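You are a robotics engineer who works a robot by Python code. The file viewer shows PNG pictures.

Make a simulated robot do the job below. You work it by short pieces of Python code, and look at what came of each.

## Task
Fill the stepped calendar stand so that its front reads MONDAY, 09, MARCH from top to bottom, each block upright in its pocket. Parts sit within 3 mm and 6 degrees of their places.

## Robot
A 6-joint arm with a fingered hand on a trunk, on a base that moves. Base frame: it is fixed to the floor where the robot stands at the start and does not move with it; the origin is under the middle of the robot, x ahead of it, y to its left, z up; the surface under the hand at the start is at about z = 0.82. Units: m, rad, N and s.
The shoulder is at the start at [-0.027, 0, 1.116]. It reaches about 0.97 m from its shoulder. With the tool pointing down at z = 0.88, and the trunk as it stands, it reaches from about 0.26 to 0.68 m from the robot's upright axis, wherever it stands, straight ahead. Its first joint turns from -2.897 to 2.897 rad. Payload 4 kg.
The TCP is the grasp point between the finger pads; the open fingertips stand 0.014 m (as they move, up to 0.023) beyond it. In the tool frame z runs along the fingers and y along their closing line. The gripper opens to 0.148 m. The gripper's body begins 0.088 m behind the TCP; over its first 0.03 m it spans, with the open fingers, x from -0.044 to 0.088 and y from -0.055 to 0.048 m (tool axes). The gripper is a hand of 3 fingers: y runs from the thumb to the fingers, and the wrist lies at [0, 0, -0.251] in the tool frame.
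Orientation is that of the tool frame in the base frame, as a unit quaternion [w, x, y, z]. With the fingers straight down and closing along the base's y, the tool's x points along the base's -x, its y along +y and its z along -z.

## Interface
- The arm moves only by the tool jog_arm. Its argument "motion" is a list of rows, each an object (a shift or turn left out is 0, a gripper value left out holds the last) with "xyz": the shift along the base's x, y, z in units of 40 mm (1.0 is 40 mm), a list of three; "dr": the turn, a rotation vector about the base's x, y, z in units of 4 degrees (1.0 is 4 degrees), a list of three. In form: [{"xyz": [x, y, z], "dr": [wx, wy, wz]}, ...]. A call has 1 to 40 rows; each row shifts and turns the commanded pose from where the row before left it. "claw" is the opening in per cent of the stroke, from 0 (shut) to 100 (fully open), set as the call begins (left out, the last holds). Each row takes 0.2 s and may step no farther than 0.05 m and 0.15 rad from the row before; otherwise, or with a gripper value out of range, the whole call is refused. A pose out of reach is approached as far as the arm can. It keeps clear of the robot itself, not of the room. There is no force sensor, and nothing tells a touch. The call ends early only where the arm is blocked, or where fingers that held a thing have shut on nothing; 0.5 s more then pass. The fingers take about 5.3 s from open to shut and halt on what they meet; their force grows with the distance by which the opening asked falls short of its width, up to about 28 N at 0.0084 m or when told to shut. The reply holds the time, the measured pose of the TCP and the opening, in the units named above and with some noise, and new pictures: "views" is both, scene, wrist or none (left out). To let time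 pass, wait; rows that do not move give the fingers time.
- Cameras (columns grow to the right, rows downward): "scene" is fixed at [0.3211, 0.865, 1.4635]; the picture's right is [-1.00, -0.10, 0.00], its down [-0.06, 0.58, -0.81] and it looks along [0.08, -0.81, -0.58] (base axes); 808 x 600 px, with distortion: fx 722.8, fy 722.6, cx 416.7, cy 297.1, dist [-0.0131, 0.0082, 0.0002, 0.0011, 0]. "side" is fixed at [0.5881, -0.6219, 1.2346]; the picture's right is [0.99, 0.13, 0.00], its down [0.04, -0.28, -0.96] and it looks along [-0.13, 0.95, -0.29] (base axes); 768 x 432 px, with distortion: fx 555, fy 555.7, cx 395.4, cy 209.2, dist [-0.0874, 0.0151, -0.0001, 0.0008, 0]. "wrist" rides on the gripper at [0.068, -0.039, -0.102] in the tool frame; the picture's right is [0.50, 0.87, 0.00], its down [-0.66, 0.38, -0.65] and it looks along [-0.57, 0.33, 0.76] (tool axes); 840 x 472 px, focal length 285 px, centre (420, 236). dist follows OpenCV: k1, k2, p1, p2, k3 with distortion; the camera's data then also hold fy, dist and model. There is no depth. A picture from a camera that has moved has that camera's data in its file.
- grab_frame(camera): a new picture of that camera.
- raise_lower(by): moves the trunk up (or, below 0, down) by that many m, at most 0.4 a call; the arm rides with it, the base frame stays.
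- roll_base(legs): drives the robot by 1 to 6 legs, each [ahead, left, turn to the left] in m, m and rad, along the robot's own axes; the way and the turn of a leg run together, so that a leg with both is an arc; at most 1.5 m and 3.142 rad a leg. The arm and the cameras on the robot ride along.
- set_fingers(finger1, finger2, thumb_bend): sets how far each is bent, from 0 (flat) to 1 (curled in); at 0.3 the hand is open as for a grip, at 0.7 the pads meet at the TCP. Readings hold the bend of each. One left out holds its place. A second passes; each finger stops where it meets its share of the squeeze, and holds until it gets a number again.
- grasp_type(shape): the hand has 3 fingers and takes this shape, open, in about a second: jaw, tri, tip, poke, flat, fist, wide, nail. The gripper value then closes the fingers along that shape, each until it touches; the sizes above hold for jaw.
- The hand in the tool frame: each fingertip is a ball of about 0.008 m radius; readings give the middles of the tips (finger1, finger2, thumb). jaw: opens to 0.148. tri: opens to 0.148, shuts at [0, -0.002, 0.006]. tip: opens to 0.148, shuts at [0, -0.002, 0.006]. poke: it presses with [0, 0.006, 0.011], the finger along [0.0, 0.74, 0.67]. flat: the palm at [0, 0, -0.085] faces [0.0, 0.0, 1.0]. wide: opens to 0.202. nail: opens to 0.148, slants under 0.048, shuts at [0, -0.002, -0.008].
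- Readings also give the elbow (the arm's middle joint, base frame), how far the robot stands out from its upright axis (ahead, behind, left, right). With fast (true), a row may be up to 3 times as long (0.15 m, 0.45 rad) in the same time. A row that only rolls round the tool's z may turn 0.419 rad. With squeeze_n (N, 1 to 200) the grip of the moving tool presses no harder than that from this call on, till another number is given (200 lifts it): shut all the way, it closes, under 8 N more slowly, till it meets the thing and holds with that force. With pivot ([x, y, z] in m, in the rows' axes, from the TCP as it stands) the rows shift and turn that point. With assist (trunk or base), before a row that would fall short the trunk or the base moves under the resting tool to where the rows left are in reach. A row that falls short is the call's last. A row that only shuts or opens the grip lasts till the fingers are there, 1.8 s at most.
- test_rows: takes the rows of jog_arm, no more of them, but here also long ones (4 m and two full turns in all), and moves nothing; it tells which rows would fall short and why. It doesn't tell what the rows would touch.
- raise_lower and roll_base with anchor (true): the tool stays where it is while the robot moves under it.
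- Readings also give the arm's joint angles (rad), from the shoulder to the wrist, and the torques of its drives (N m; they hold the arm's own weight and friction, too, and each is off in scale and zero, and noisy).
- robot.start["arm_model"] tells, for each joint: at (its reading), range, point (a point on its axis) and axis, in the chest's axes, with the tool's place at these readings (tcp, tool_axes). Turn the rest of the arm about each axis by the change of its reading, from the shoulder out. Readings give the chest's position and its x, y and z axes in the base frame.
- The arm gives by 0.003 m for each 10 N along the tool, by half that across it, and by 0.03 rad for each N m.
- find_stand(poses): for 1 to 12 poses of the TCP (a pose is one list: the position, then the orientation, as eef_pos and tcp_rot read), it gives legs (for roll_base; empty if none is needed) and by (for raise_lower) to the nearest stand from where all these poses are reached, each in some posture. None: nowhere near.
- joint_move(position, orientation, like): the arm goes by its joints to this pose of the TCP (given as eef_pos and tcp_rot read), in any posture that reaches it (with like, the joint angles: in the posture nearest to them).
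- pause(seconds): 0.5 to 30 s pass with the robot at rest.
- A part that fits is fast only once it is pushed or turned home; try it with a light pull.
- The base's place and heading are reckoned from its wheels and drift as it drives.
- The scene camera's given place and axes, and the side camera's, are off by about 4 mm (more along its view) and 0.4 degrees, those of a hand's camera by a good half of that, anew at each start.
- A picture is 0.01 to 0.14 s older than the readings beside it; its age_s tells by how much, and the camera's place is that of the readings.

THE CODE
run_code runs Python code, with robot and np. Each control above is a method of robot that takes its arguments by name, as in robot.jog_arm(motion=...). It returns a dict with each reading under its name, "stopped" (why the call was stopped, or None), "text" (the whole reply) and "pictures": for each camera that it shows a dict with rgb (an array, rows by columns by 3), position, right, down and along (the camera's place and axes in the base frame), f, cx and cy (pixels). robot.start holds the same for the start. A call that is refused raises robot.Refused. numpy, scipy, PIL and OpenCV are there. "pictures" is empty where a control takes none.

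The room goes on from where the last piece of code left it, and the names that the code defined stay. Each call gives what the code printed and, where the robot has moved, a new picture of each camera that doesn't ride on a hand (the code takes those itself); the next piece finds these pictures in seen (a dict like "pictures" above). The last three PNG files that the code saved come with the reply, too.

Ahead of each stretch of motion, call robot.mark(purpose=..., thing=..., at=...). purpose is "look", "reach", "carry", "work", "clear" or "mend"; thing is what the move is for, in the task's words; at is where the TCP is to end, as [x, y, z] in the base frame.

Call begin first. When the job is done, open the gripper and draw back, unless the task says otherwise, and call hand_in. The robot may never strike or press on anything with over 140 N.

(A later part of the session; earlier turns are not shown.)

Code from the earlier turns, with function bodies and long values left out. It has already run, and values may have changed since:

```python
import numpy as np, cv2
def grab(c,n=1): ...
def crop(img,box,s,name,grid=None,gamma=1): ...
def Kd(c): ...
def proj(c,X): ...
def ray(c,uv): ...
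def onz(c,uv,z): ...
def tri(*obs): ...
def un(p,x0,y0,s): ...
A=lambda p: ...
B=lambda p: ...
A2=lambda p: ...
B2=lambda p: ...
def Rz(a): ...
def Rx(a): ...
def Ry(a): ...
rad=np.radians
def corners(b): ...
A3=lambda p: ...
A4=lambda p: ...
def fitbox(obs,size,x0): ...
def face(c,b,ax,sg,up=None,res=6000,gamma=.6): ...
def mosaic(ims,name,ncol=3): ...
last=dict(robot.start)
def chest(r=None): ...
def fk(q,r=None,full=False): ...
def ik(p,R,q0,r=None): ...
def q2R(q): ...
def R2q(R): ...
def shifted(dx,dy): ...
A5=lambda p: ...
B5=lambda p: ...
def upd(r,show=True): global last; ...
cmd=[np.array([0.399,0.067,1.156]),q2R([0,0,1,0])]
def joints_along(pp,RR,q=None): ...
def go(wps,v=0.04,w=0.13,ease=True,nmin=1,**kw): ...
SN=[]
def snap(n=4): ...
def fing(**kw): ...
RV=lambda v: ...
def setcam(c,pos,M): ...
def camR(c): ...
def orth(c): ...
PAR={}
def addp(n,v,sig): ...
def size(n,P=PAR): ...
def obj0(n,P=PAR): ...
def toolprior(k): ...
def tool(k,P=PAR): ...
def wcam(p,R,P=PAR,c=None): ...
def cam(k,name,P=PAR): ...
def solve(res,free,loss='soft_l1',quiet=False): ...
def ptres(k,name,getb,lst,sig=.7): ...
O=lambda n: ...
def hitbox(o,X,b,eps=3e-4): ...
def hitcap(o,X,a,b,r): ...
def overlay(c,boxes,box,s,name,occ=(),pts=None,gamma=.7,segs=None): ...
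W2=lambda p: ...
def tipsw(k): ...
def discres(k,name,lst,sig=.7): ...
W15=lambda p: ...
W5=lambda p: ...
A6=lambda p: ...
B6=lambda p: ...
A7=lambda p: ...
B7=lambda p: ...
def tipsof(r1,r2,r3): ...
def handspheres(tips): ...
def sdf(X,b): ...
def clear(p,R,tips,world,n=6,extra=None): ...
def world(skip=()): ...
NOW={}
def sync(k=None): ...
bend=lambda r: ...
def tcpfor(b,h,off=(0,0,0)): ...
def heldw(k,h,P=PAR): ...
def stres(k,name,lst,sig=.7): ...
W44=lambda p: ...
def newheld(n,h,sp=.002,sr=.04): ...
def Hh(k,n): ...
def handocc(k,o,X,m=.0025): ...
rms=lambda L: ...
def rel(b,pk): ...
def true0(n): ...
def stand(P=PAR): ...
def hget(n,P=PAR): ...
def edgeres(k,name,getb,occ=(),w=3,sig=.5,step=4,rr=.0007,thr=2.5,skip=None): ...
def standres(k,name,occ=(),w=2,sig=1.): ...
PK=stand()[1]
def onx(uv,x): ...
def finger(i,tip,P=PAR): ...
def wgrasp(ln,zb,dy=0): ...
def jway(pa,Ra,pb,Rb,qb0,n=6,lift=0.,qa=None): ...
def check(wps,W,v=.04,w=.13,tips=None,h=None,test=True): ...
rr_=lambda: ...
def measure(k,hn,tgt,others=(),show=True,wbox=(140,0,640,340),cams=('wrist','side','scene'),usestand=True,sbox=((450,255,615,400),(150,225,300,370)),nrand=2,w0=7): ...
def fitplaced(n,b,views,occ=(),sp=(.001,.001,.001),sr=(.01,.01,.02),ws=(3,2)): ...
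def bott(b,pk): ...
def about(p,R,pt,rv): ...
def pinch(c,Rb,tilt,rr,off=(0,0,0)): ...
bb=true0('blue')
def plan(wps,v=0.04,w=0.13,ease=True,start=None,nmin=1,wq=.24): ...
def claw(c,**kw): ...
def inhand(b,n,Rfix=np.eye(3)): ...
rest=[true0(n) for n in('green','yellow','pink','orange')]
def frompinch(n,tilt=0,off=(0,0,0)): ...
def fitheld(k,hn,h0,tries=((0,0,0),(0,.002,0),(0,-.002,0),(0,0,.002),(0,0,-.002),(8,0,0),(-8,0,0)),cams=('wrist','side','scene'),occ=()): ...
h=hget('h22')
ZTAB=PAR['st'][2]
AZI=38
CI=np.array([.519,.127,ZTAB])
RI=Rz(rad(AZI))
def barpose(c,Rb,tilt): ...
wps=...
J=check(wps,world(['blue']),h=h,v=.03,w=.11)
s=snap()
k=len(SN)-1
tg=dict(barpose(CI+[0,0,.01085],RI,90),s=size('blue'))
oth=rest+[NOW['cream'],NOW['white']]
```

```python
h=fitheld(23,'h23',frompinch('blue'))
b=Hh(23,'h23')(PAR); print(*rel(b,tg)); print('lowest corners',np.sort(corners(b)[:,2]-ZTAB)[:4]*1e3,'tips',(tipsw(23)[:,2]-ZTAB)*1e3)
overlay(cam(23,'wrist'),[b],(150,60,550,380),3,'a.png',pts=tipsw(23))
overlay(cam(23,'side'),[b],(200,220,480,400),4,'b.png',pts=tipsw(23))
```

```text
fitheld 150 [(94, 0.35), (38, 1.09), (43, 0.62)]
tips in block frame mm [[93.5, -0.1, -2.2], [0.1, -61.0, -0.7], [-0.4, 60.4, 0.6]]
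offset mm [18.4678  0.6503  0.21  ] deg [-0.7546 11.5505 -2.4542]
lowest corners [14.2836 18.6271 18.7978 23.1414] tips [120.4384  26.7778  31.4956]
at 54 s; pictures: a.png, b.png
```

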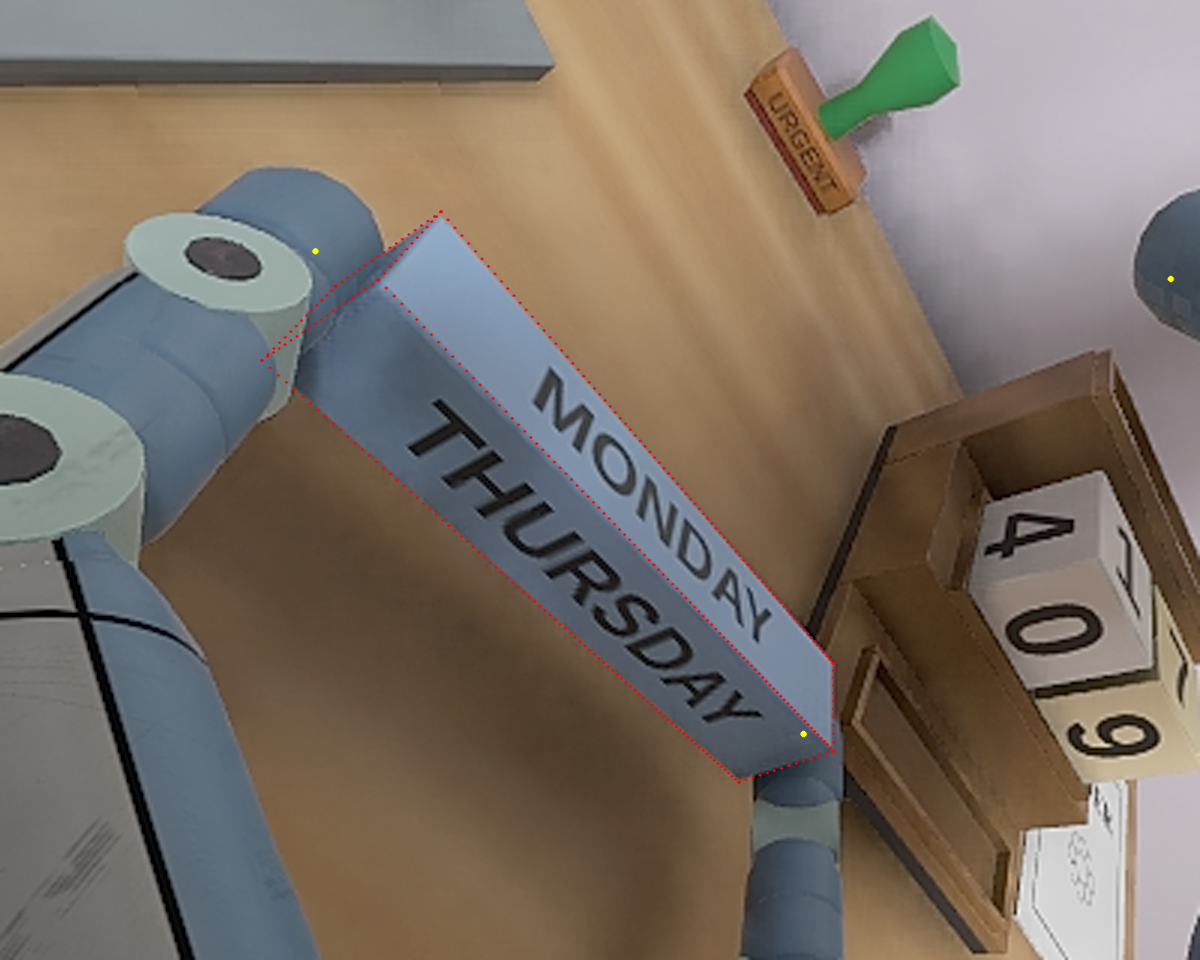

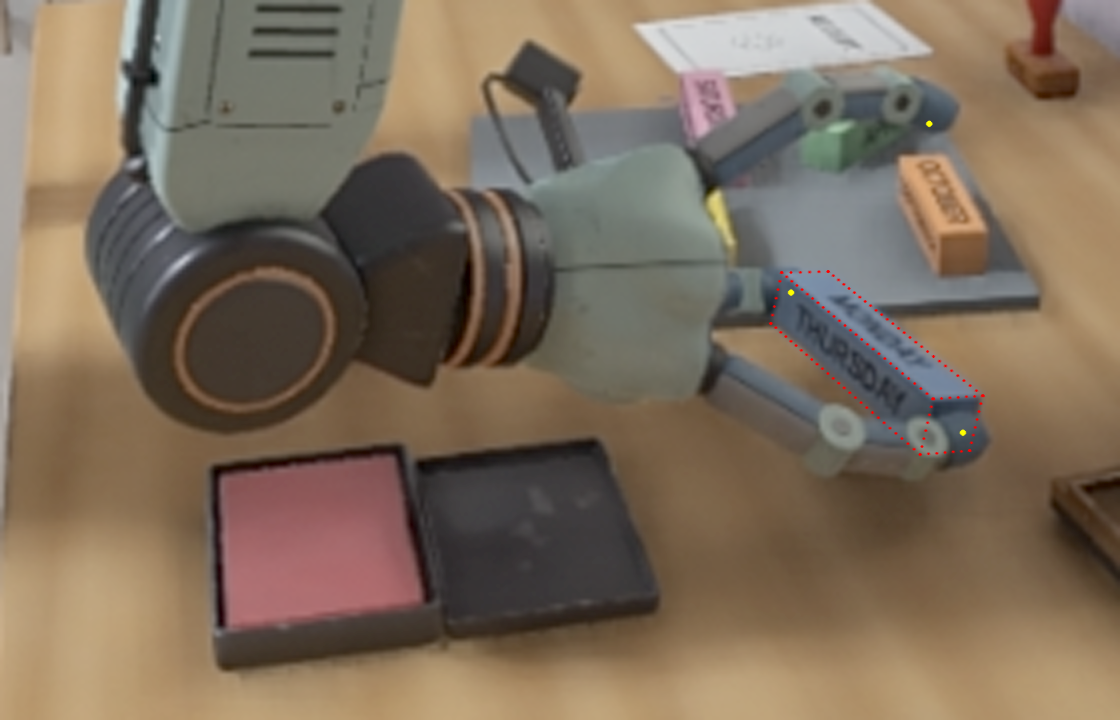

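```python
sync(23)
zc=.01085*(np.cos(rad(10))+np.sin(rad(10)))+.0002
p1,R1=tcpfor(barpose(CI+[0,0,zc],RI,80),h)
print(clear(p1,R1,last['fingertips'],world(['blue']),7))
r=go([(p1,R1)],v=.006)
robot.mark(purpose='clear',thing='MONDAY block',at=(p1+[0,0,.006]).round(4).tolist())
r=go([(p1+[0,0,.006],R1)],v=.0015,ease=False,claw=98)
s=snap();k=len(SN)-1
bi=dict(c=CI+RI@[-.002,0,.01085],R=RI,s=size('blue'))
bi=fitplaced('blue',bi,[(k,'scene'),(k,'side')],sp=(.003,.002,.0005),sr=(.003,.003,.04),ws=(4,3,2))
overlay(cam(k,'wrist'),[bi],(150,60,550,380),2.5,'a.png',pts=tipsw(k))
mosaic([overlay(cam(k,'side'),[bi],(330,250,480,380),5,None,pts=tipsw(k)),overlay(cam(k,'scene'),[bi],(270,280,420,410),5,None,pts=tipsw(k))],'b.png',2)
```

```text
[(2.6, 'f2tip', 'table'), (3.0, 'f2dist', 'table'), (4.2, 'body', 'pad'), (4.9, 'f2mid', 'table'), (5.0, 'thtip', 'table'), (6.2, 'thdist', 'table'), (8.6, 'thmid', 'table')]
rows 3 stopped None t 54.8 cmd [0.5189 0.128  0.8706] err mm [1.2596 0.0042 1.3281] deg [0.1148 0.2865 0.1907]
  w 0.1187 [0.4, 0.36, 0.38] [[0.0555, 0.0321, 0.0058], [-0.0601, 0.036, 0.0055], [-0.0005, -0.069, 0.0049]] q [0.086, 0.929, 0.0, 2.327, 2.398, 1.574, -2.243] tq [0.14, -17.97, 0.15, 1.2, -0.09, 0.95, 0.17] chest [0.0025, -0.0002, 1.1208]
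rows 4 stopped None t 56.0 cmd [0.5189 0.128  0.8766] err mm [-0.4404 -0.6958 -0.9719] deg [ 0.1083  0.3158 -0.0046]
  w 0.1444 [0.31, 0.31, 0.31] [[0.0691, 0.0399, 0.0058], [-0.0703, 0.0398, 0.0061], [0.0, -0.0813, 0.0064]] q [0.082, 0.913, 0.0, 2.337, 2.4, 1.567, -2.236] tq [0.16, -17.18, 0.24, 0.86, -0.13, 1.02, 0.1] chest [0.0025, -0.0002, 1.1208]
snap 24
blue [(54, 0.67), (34, 0.35)] offset mm [-0.8588  0.4629 -2.6124] deg [-0.0323  0.0278  1.974 ]
at 56 s; pictures: scene, side, a.png, b.png
```

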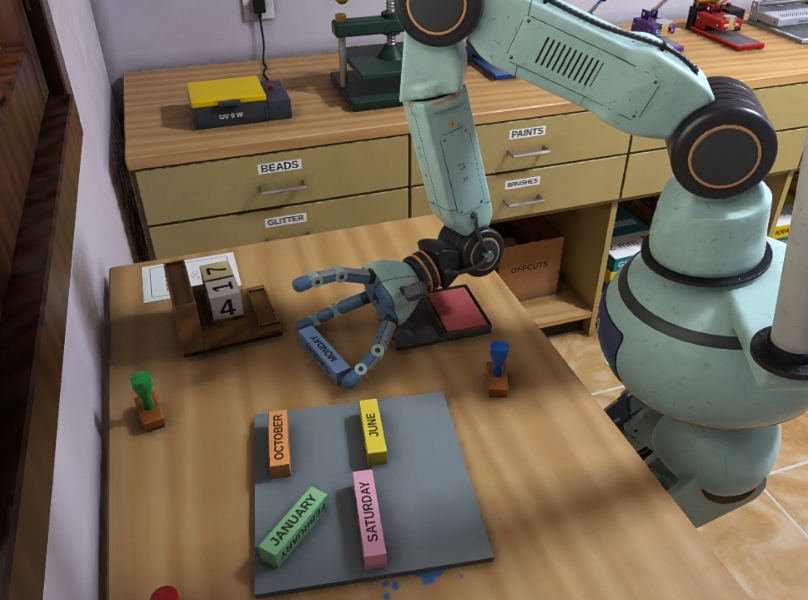

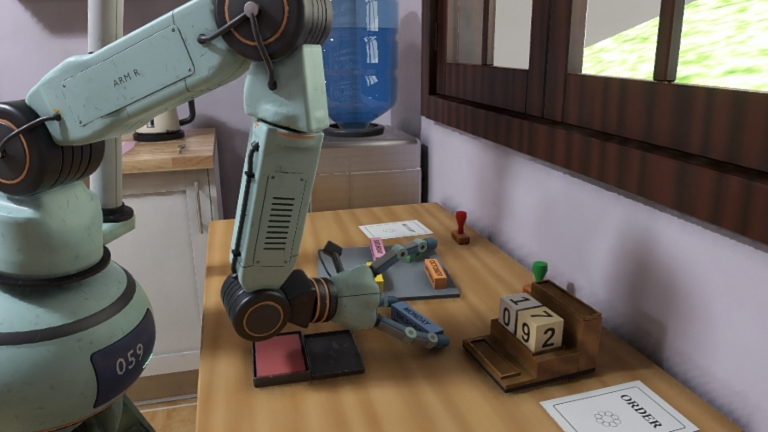

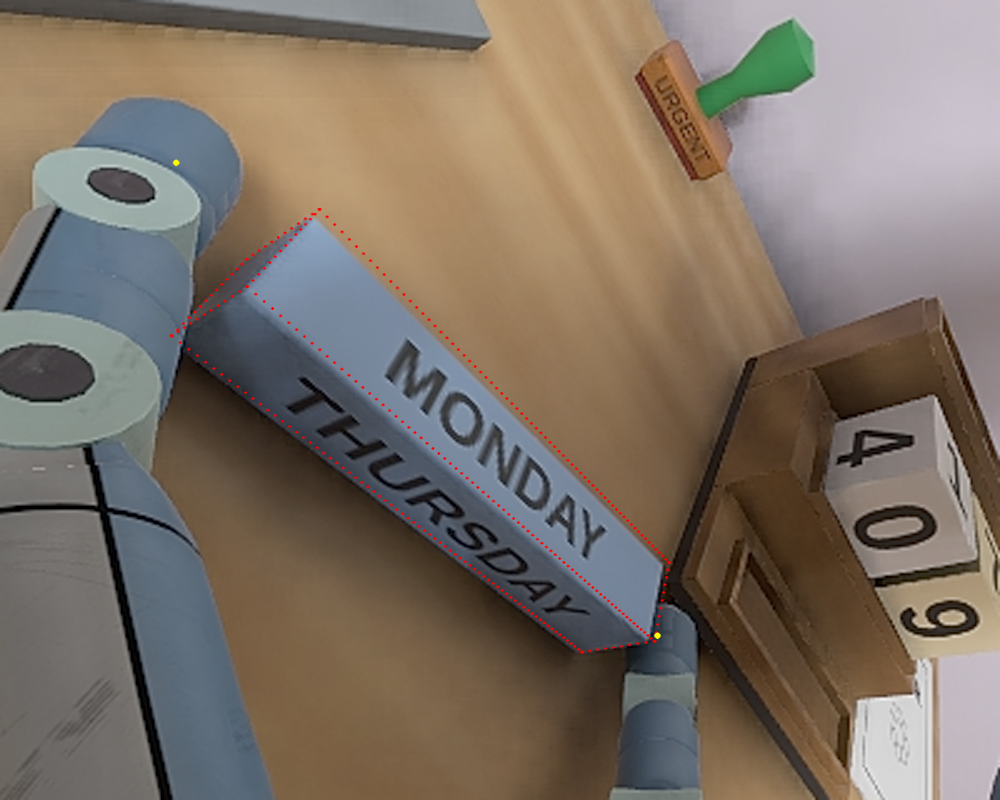

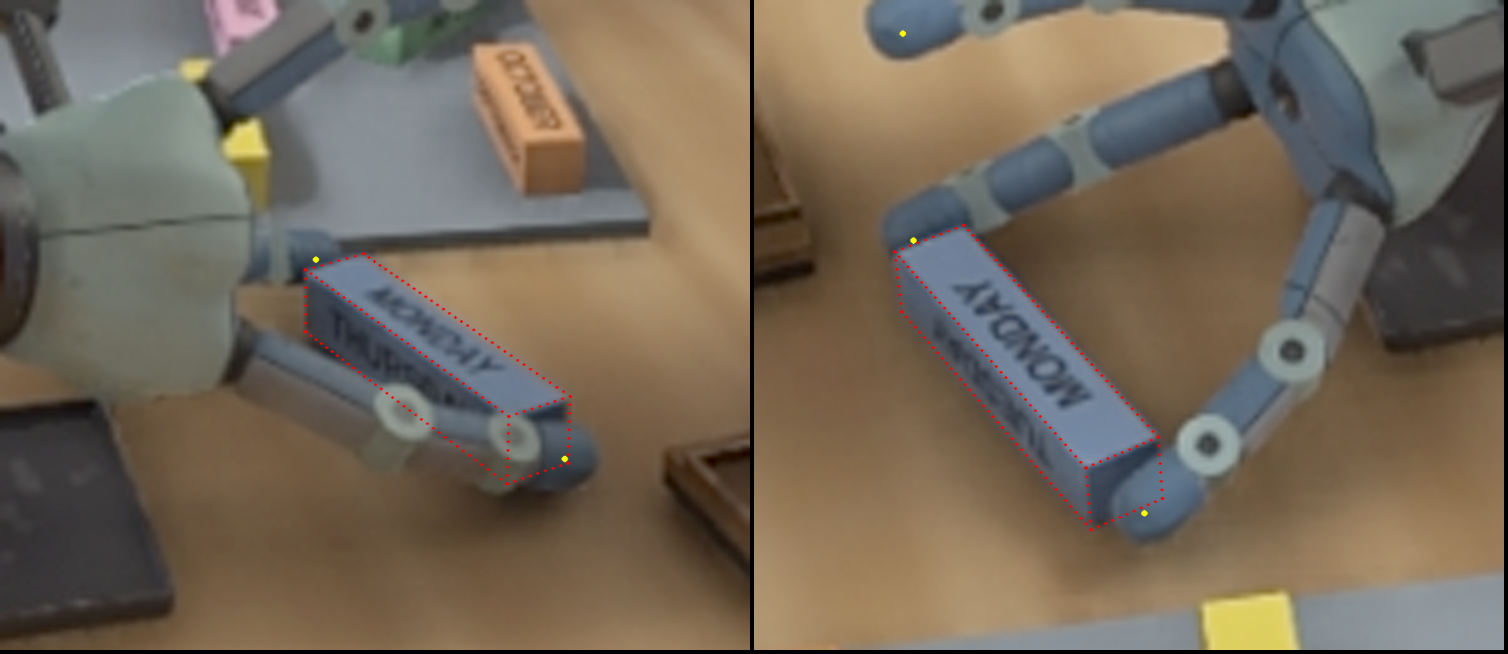

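```python
ZTAB=0.8207; _w0=world
def world(skip=()):
    W=_w0(skip); W['table']=dict(W['table'],c=np.r_[W['table']['c'][:2],ZTAB-.02]); return W
bi['c'][2]=ZTAB+.01085; NOW['blue']=bi
wps=[pinch(bi['c'],bi['R'],t,.0715,(0,0,z)) for t,z in((72,.016),(60,.018),(45,.018),(30,.018),(15,.016),(0,.011))]
J=check(wps,world(),v=.03,w=.11);print(J[::3])
pg,Rg=pinch(bi['c'],bi['R'],0,.0715,(0,0,.001))
robot.mark(purpose='reach',thing='MONDAY block',at=pg.round(4).tolist())
r=go(wps,v=.03,w=.11)
s=snap();k=len(SN)-1
bi=fitplaced('blue',bi,[(k,'scene'),(k,'side'),(24,'scene'),(24,'side')],sp=(.003,.002,.0005),sr=(.003,.003,.04),ws=(3,2))
measure(k,None,None,others=[bi]+oth,wbox=(0,0,840,472),sbox=((340,240,500,380),(250,270,410,410)),nrand=1)
```

```text
rows 18 max dq [0.0385 0.0972 0.0962 0.2488 0.1884 0.2573 0.    ] end [-0.2842  0.6594  1.698  -0.0663  0.65    0.6842  0.    ] ikerr 1.1435217572029304e-08
[3.9, 4.4, 6.1, 7.2, 7.6, 7.6, 7.7, 7.8, 7.9, 7.9, 7.9, 7.9, 7.9, 7.8, 7.8, 7.6, 7.4, 7.2, 7.2] (3.9, 'f2dist', 'blue')
every row is in reach
fingertips at the last pose, as now bent (base frame): [[0.605, 0.198, 0.843], [0.557, 0.068, 0.843], [0.468, 0.175, 0.843]]
[[ 0.079   0.915   2.3382  2.4058  1.5754 -2.2445  0.    ]
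 [ 0.0314  0.6758  2.3682  2.4259  1.1313 -2.1234  0.    ]
 [-0.081   0.5132  2.2636  2.3461  0.569  -1.8718  0.    ]
 [-0.1613  0.492   2.1142  1.7319  0.2284 -1.1817  0.    ]
 [-0.1907  0.5059  2.041   0.9923  0.1954 -0.4208  0.    ]
 [-0.2293  0.5455  1.9242  0.2575  0.3214  0.3375  0.    ]
 [-0.2842  0.6594  1.698  -0.0663  0.65    0.6842  0.    ]]
rows 18 stopped None t 60.0 cmd [0.5439 0.1486 0.8485] err mm [ 1.6408 -2.7846  0.0677] deg [-0.0231  0.0926 -0.0838]
  w 0.1445 [0.31, 0.31, 0.31] [[0.0691, 0.0399, 0.0058], [-0.0703, 0.0398, 0.0061], [0.0, -0.0813, 0.0064]] q [-0.279, 0.66, 0.0, 1.696, -0.065, 0.654, 0.679] tq [-1.11, -19.74, 0.1, -4.36, 0.04, 0.02, 0.07] chest [0.0024, -0.0003, 1.1208]
snap 25
blue [(45, 0.85), (39, 0.6), (54, 0.66), (34, 0.22)] offset mm [-0.0908  0.1296 -0.0811] deg [ 0.019   0.0416 -0.0331]
score 158 of 196 [ 0.2081 -1.0511  1.2374]
score 158 of 196 [ 0.208  -1.0512  1.2374]
score 157 of 194 [ 0.2092 -1.0472  1.2362]
score 161 of 198 [ 0.2082 -1.0502  1.2336]
held [] others [(94, 0.33), (0, 0), (0, 0), (0, 0), (0, 0), (0, 0), (0, 0)] tool-cmd [ 0.2082 -1.0502  1.2336] [ 0.1949  0.2081 -0.2094]
at 60 s; pictures: scene, side, a.png, b.png
```

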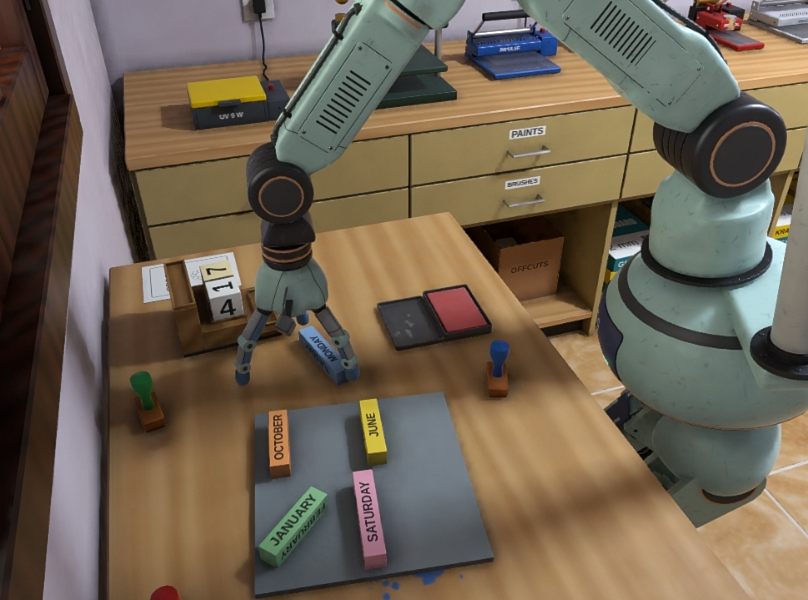

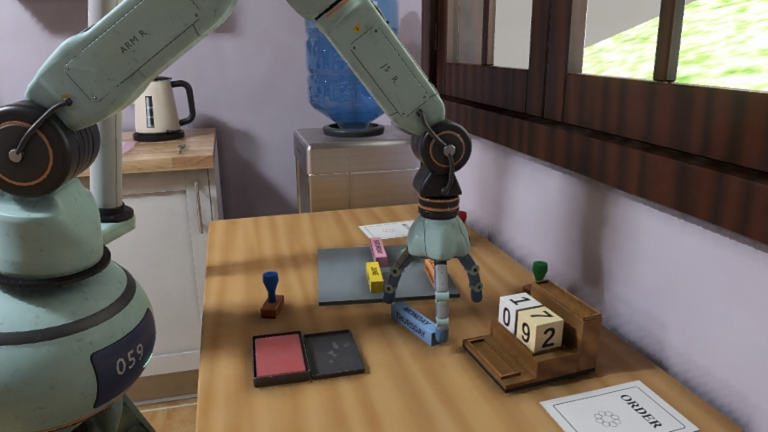

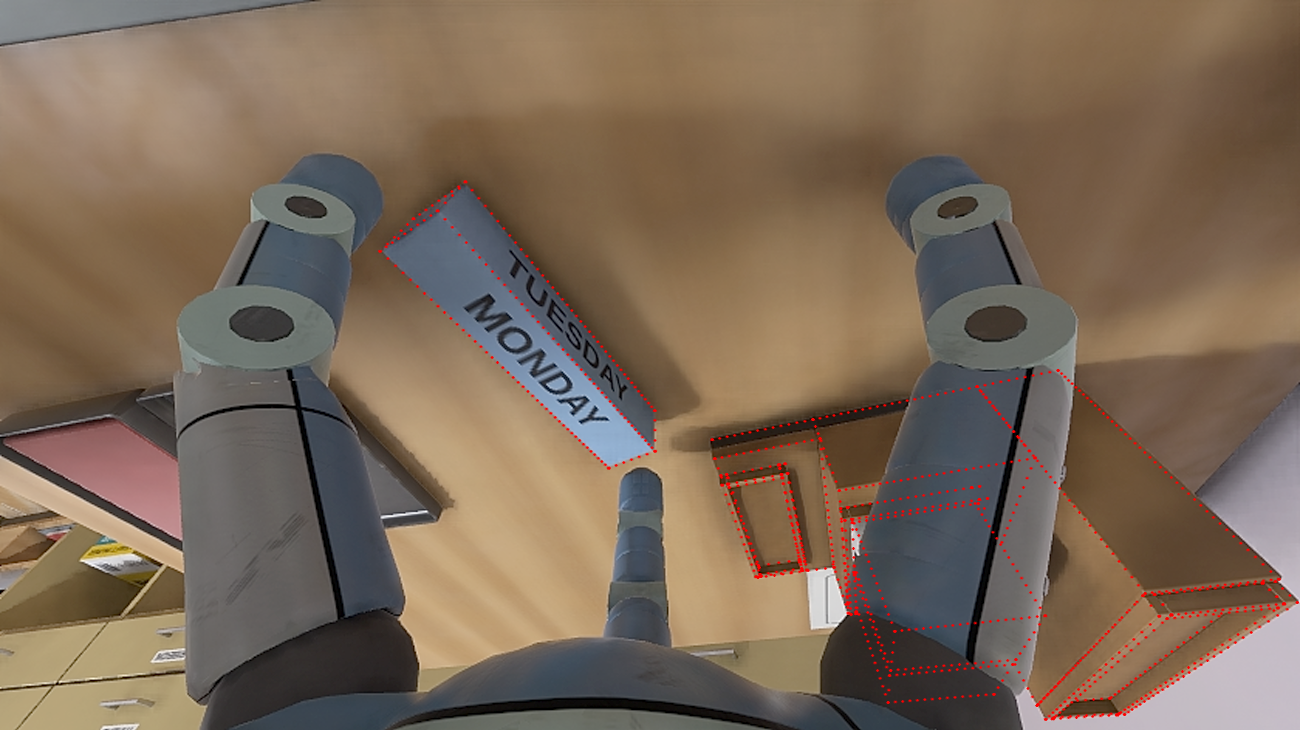

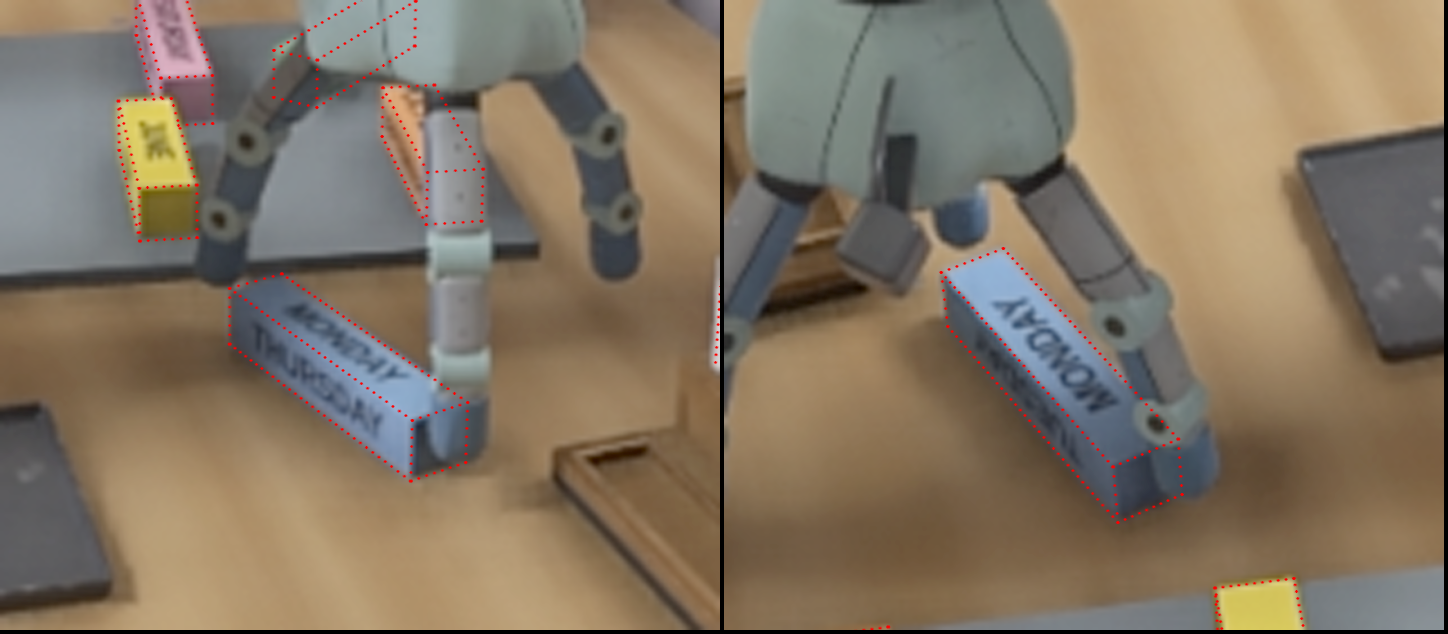

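```python
sync(25); NOW['blue']=bi
pg,Rg=pinch(bi['c'],bi['R'],0,.0715,(.0028,0,.0005))
r=go([(pg,Rg)],v=.005,claw=94)
r=fing(finger2=bend(.0682),thumb_bend=bend(.0682)); print(rr_())
s=snap();k=len(SN)-1
measure(k,None,None,others=oth,show=False,nrand=0)
h=fitheld(k,'h26',frompinch('blue',off=(-.0028,0,0)))
b=Hh(k,'h26')(PAR);print(*rel(b,bi))
overlay(cam(k,'wrist'),[b],(150,60,550,380),2.5,'a.png',pts=tipsw(k))
PKb=dict(PK['blue'],R=PK['blue']['R']@Ry(rad(-90)))
p1,R1=tcpfor(PKb,h); print(clear(p1,R1,last['fingertips'],world(['blue']),10)); print(ik(p1,R1,[0,.9,0,2,2.4,1.3,-2]))
```

```text
rows 3 stopped None t 61.0 cmd [0.5459 0.1504 0.8379] err mm [-0.2712 -0.7008 -0.7219] deg [-0.011   0.0485 -0.0507]
  w 0.1354 [0.33, 0.33, 0.34] [[0.0657, 0.0384, 0.0076], [-0.0667, 0.0389, 0.0061], [0.0003, -0.079, 0.0058]] q [-0.284, 0.686, 0.0, 1.686, -0.066, 0.637, 0.686] tq [-0.68, -20.41, 0.18, -3.72, 0.14, -0.12, 0.01] chest [0.0025, -0.0001, 1.1208]
fingers None 62.3 0.1145 [0.33, 0.37, 0.35] [[0.0665, 0.0391, 0.0063], [-0.059, 0.0349, 0.0064], [0.0, -0.0721, 0.0046]] err [-0.2712 -0.8008 -0.6219] [-0.71, -20.23, 0.04, -3.98, 0.09, -0.03, 0.09]
[0.0771, 0.0685, 0.0721]
snap 26
score 51 of 67 [-0.0153 -1.048  -1.6004]
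score 51 of 67 [-0.0153 -1.048  -1.6004]
score 51 of 67 [-0.0153 -1.048  -1.6004]
held [] others [(0, 0), (0, 0), (0, 0), (0, 0), (0, 0), (0, 0)] tool-cmd [-0.0153 -1.048  -1.6004] [-0.1321 -0.091  -0.1612]
fitheld 109 [(93, 0.7), (33, 1.6), (30, 1.4)]
tips in block frame mm [[112.9, -4.1, -2.1], [0.7, -60.4, -1.4], [1.4, 61.8, 1.5]]
offset mm [ 1.9794 -0.0441 -0.6345] deg [-0.6518 -0.6293  1.2615]
[(-2.4, 'f2dist', 'topR'), (-2.2, 'f2dist', 'topF'), (-1.7, 'f2tip', 'topR'), (-0.5, 'thdist', 'topF'), (-0.5, 'thdist', 'topL'), (0.2, 'thtip', 'topL'), (1.3, 'f2dist', 's3'), (3.0, 'f2tip', 's3'), (3.7, 'f2mid', 'topF'), (3.9, 'f2tip', 'topB')]
(array([ 0.0803,  0.8926,  0.    ,  1.8466,  2.5551,  1.3463, -1.9163]), np.float64(1.5125249738408888e-09))
at 62 s; pictures: scene, side, a.png
```

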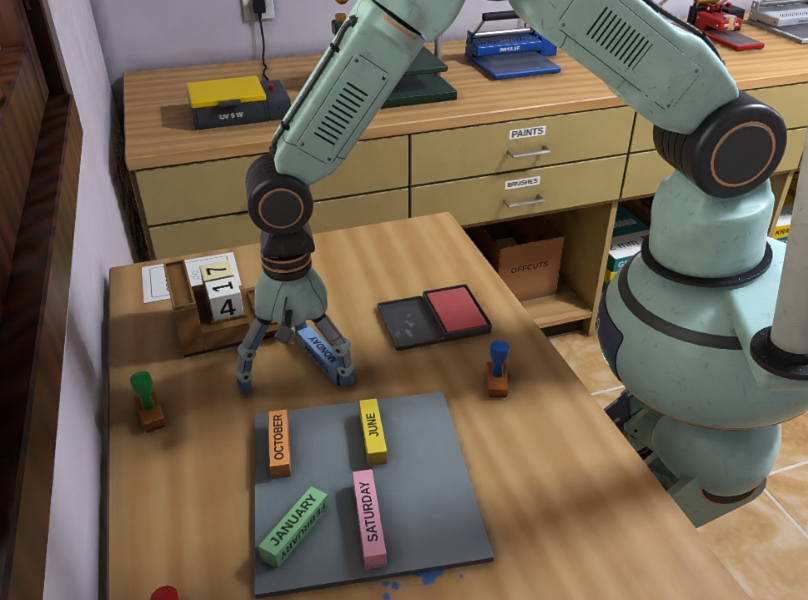

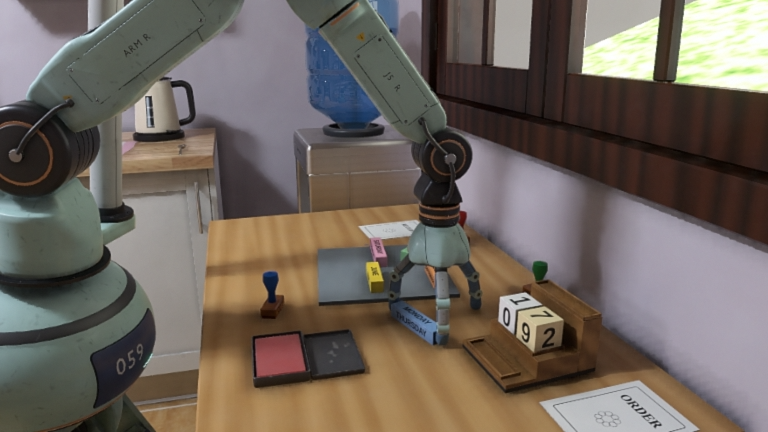

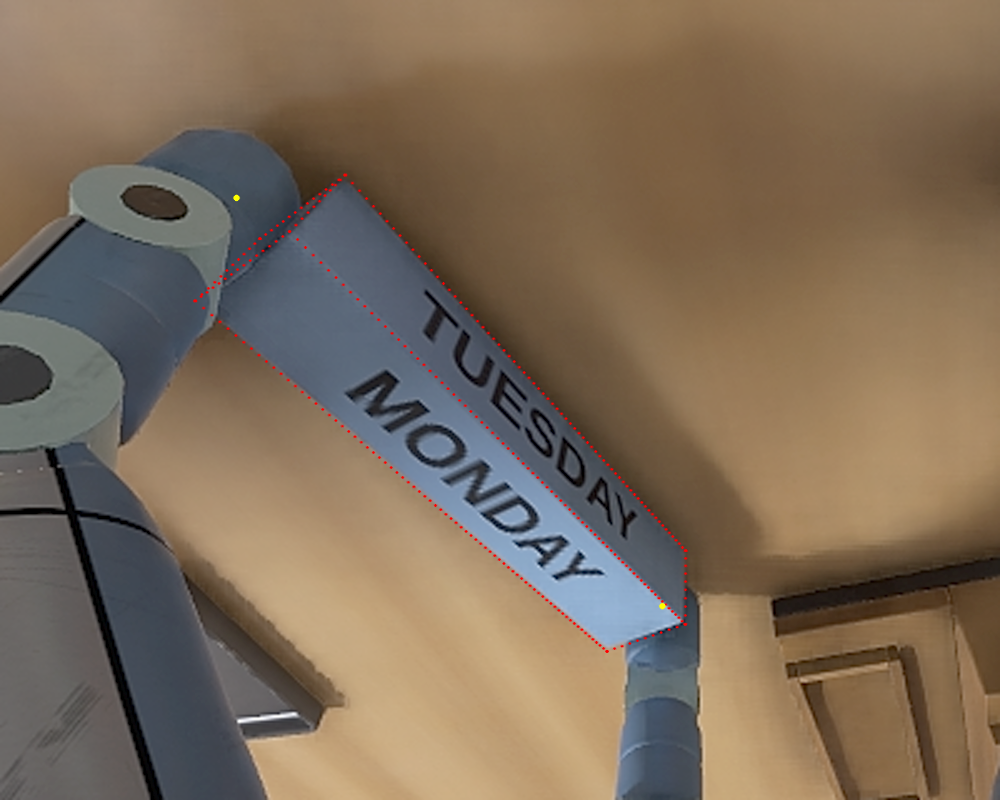

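```python
r=fing(thumb_bend=bend(.0672)); print(rr_())
T=np.array(last['fingertips']); print('sep',np.linalg.norm(T[1]-T[2]),'f2 side',T[1]@np.array([.5,.866,0]))
s=snap();k=len(SN)-1; SN[k]['tp']=tool(26)
h=fitheld(k,'h27',frompinch('blue',off=(-.002,0,0)),cams=('wrist',))
measure(k,'h27',bi,others=oth,wbox=(150,60,550,380),sbox=((340,240,500,380),(250,270,410,410)),nrand=1)
h=hget('h27');print(((T-h['c'])@h['R']*1e3).round(1))
p1,R1=tcpfor(PKb,h); print(clear(p1,R1,last['fingertips'],world(['blue']),10))
```

```text
fingers None 63.2 0.111 [0.33, 0.36, 0.36] [[0.0665, 0.0391, 0.0063], [-0.0623, 0.0365, 0.0063], [0.0002, -0.0679, 0.0059]] err [-0.3712 -0.8008 -0.3219] [-0.34, -19.47, 0.13, -4.34, 0.13, -0.02, 0.02]
[0.0771, 0.0722, 0.0679]
sep 0.1216789628489658 f2 side 0.0004589999999999971
snap 27
fitheld 82 [(90, 0.49)]
tips in block frame mm [[112.8, 2.3, -0.3], [0.5, -60.8, -0.5], [1.3, 60.8, 0.4]]
score 181 of 220 [-0.8965 -0.7628 -0.658 ] offset mm [ 1.8049 -1.8367  0.0509] deg [-0.1438  0.1625 -0.6906]
score 181 of 220 [-0.8917 -0.7636 -0.6598] offset mm [ 1.808  -1.8407  0.0479] deg [-0.1448  0.1604 -0.6899]
score 181 of 219 [-0.8605 -0.8152 -0.6672] offset mm [ 1.809  -1.9075  0.0384] deg [-0.1103  0.1396 -0.6771]
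score 177 of 223 [-1.0255 -0.4605 -0.4073] offset mm [ 1.8696 -1.5509  0.0778] deg [-0.2332 -0.0805 -0.6747]
held [(91, 0.48), (31, 0.66), (29, 0.92)] others [(0, 0), (0, 0), (0, 0), (0, 0), (0, 0), (0, 0)] tool-cmd [-0.8605 -0.8152 -0.6672] [-0.1495  0.1447 -0.0684]
BEST offset mm [ 1.809  -1.9075  0.0384] deg [-0.1103  0.1396 -0.6771] in hand [ 0.0001  0.     -0.0002  0.0021  0.0016  0.0018]
[[112.7   2.5  -0.5]
 [  0.5 -60.9  -0.5]
 [  1.1  60.8   0.1]]
[(-2.3, 'f2dist', 'topR'), (-2.2, 'f2dist', 'topF'), (-1.5, 'f2tip', 'topR'), (-1.5, 'thdist', 'topF'), (-1.5, 'thdist', 'topL'), (-0.7, 'thtip', 'topL'), (1.7, 'f2dist', 's3'), (3.0, 'f2tip', 's3'), (3.0, 'thdist', 's3'), (3.8, 'thtip', 's3')]
at 63 s; pictures: scene, side, a.png, b.png
```

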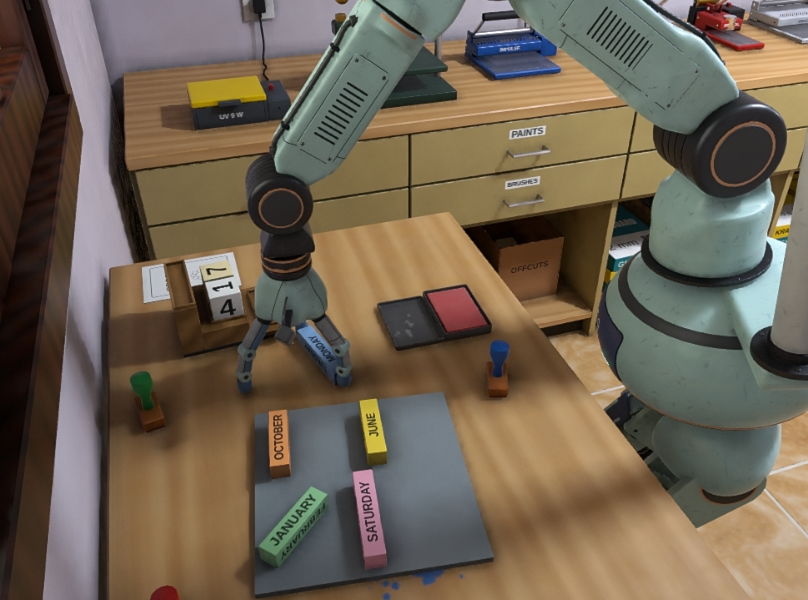

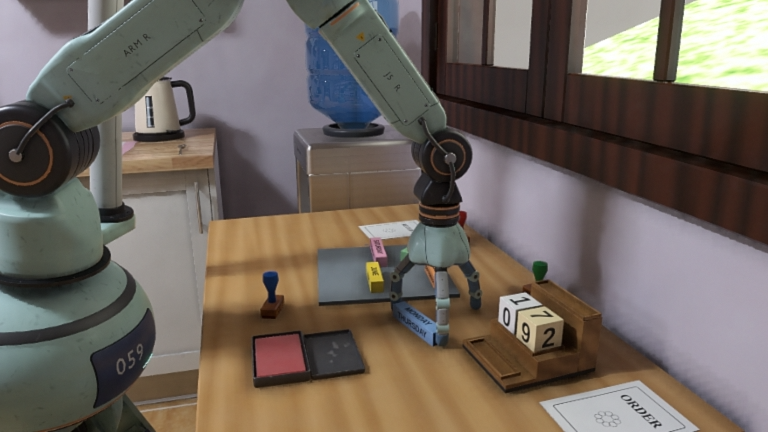

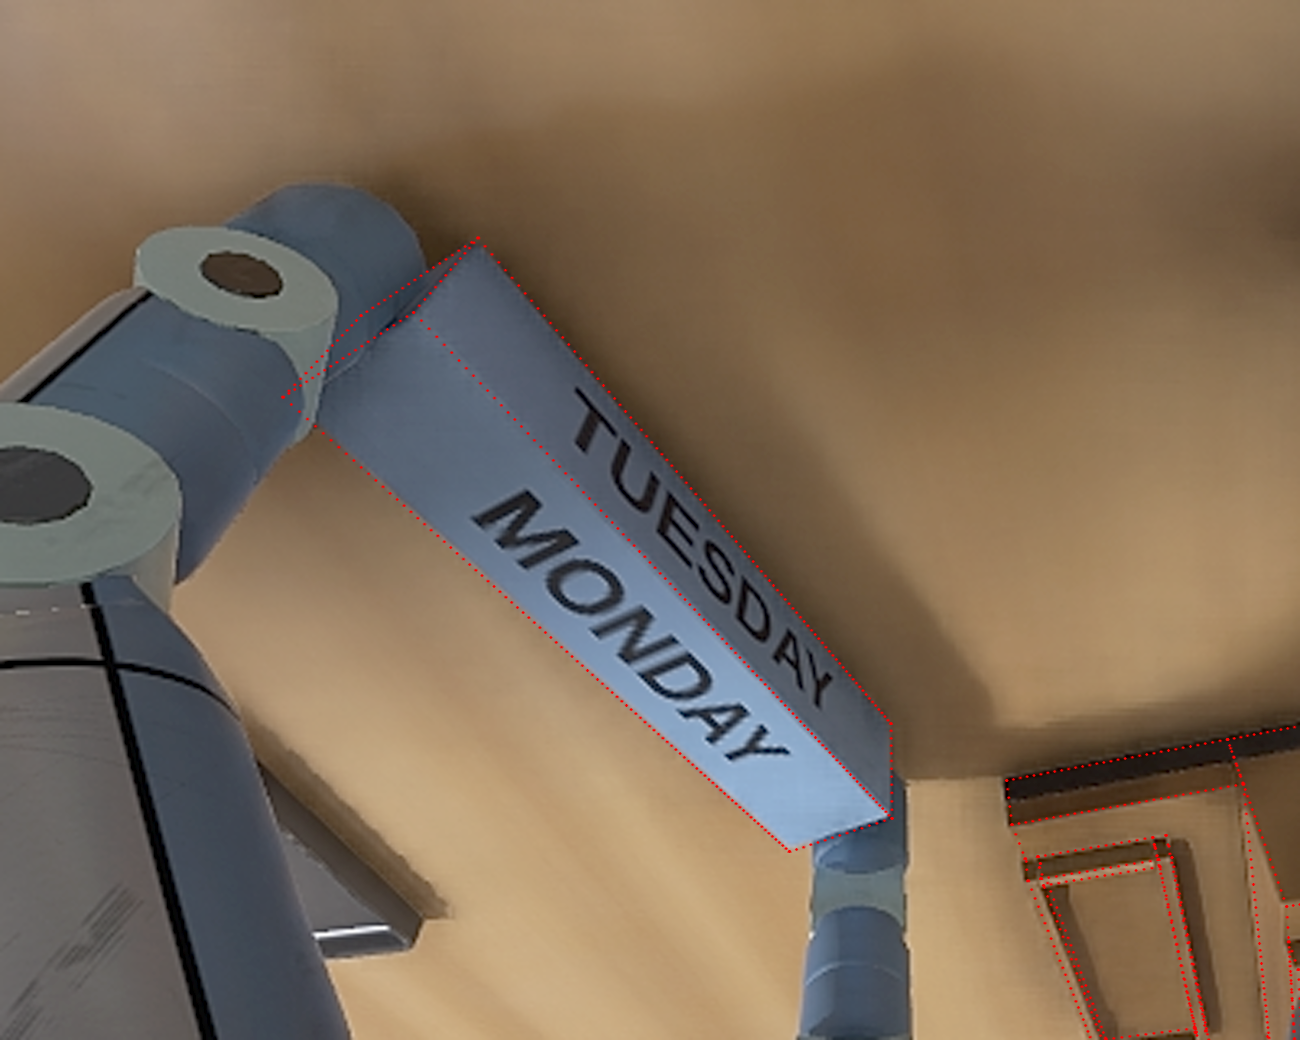

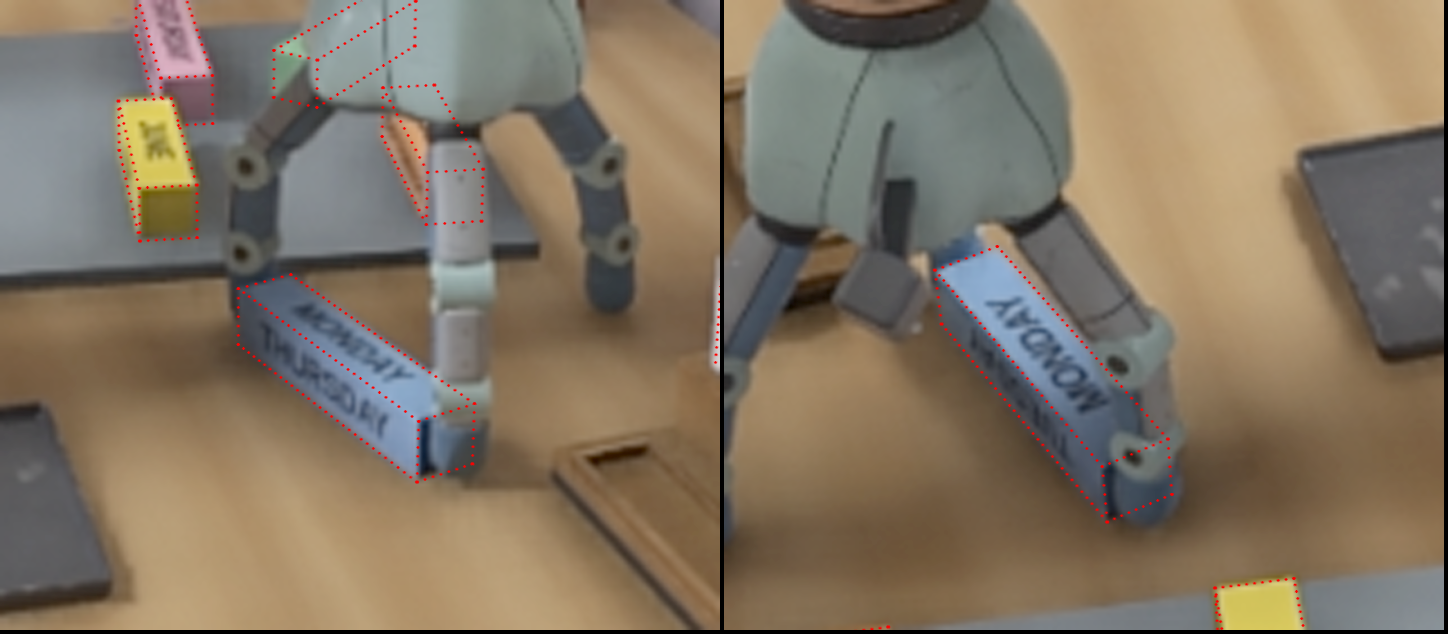

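```python
sync(27)
b=Hh(27,'h27')(PAR)
hov=dict(PKb,c=PKb['c']+PK['blue']['R']@[-.004,0,.02])
wps=[(cmd[0]+[0,0,.025],cmd[1]),tcpfor(barpose([.53,.122,.905],Rz(rad(46)),20),h),tcpfor(barpose([.575,.11,.955],Rz(rad(46)),48),h),tcpfor(barpose([.65,.093,.965],Rz(rad(36)),76),h),tcpfor(hov,h)]
J=check(wps,world(['blue']),h=h,v=.028,w=.10);print(J[::3])
assert J[:,-1].max()<1e-4 and np.abs(J[:,3]).max()<2.8
robot.mark(purpose='carry',thing='MONDAY block',at=p1.round(4).tolist())
r=go(wps,v=.028,w=.10)
s=snap();k=len(SN)-1
h=fitheld(k,'h28',hget('h27'),cams=('wrist',))
oth=[NOW['cream'],NOW['white']]
measure(k,'h28',PKb,others=oth,wbox=(100,40,600,440),sbox=((470,230,630,380),(140,210,300,360)),nrand=2)
print(bott(Hh(k,'h28')(PAR),PK['blue']))
```

```text
rows 19 max dq [0.0465 0.0961 0.0782 0.2398 0.1124 0.253  0.    ] end [ 0.076   0.8433  1.8921  2.5677  1.3509 -1.953   0.    ] ikerr 6.883396463821208e-09
[-0.2, 15.5, 35.3, 45.4, 53.4, 55.5, 53.1, 51.1, 50.1, 50.6, 49.0, 46.8, 46.6, 48.0, 50.1, 51.3, 48.9, 33.9, 21.7, 15.1] (-0.2, 'held', 'table')
every row is in reach
fingertips at the last pose, as now bent (base frame): [[0.718, 0.085, 1.046], [0.748, 0.028, 0.933], [0.692, 0.136, 0.934]]
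[[-0.2854  0.6858  1.6861 -0.0704  0.6396  0.6911  0.    ]
 [-0.2478  0.5176  1.8244  0.0916  0.527   0.4643  0.    ]
 [-0.1571  0.3886  1.9888  0.7103  0.3617 -0.2511  0.    ]
 [-0.0496  0.3374  2.0678  1.4224  0.442  -1.0067  0.    ]
 [ 0.0584  0.3923  2.1225  1.9658  0.7126 -1.5648  0.    ]
 [ 0.1064  0.54    2.104   2.2747  1.0396 -1.8158  0.    ]
 [ 0.0825  0.7961  1.9358  2.5333  1.3173 -1.945   0.    ]]
rows 19 stopped None t 67.4 cmd [0.7129 0.0804 0.9684] err mm [ 0.5013 -0.2761 -1.0188] deg [-0.0108 -0.112   0.0522]
  w 0.1109 [0.33, 0.36, 0.36] [[0.0665, 0.0391, 0.0063], [-0.062, 0.0371, 0.0063], [-0.0002, -0.0674, 0.0074]] q [0.077, 0.845, 0.0, 1.89, 2.566, 1.354, -1.955] tq [-0.31, -20.45, 0.1, -3.12, 0.3, 1.13, 0.06] chest [0.0026, -0.0002, 1.1208]
snap 28
fitheld 77 [(90, 0.72)]
tips in block frame mm [[112.5, 2.6, -0.6], [1.0, -61.3, -0.5], [0.7, 60.1, -1.5]]
score 204 of 239 [-0.662   0.      0.0661] offset mm [20.1792  0.2484  4.61  ] deg [-0.2251  0.0426  0.1762]
score 204 of 240 [-0.6611  0.0103  0.0738] offset mm [20.2004  0.2712  4.6291] deg [-0.2023  0.0625  0.1574]
score 204 of 240 [-0.6612  0.0103  0.0739] offset mm [20.2004  0.2713  4.6291] deg [-0.2021  0.0625  0.1574]
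score 205 of 240 [-0.6774  0.0058  0.0769] offset mm [20.181   0.2261  4.61  ] deg [-0.2246  0.04    0.1802]
score 205 of 240 [-0.6774  0.0056  0.0772] offset mm [20.1812  0.2259  4.61  ] deg [-0.2246  0.0401  0.1803]
held [(91, 0.66), (42, 0.37), (29, 0.48)] others [(16, 0.41), (17, 0.89)] tool-cmd [-0.6774  0.0058  0.0769] [-0.0983 -0.0234 -0.037 ]
BEST offset mm [20.181   0.2261  4.61  ] deg [-0.2246  0.04    0.1802] in hand [-0.0001  0.      0.0001 -0.0034 -0.002  -0.0031]
[[ 1.    1.   -4.4   0.15 20.  ]
 [-1.    1.   -4.4   0.23 20.02]
 [ 1.   -1.   -4.83  0.15 20.35]
 [-1.   -1.   -4.83  0.24 20.36]]
at 67 s; pictures: scene, side, a.png, b.png
```

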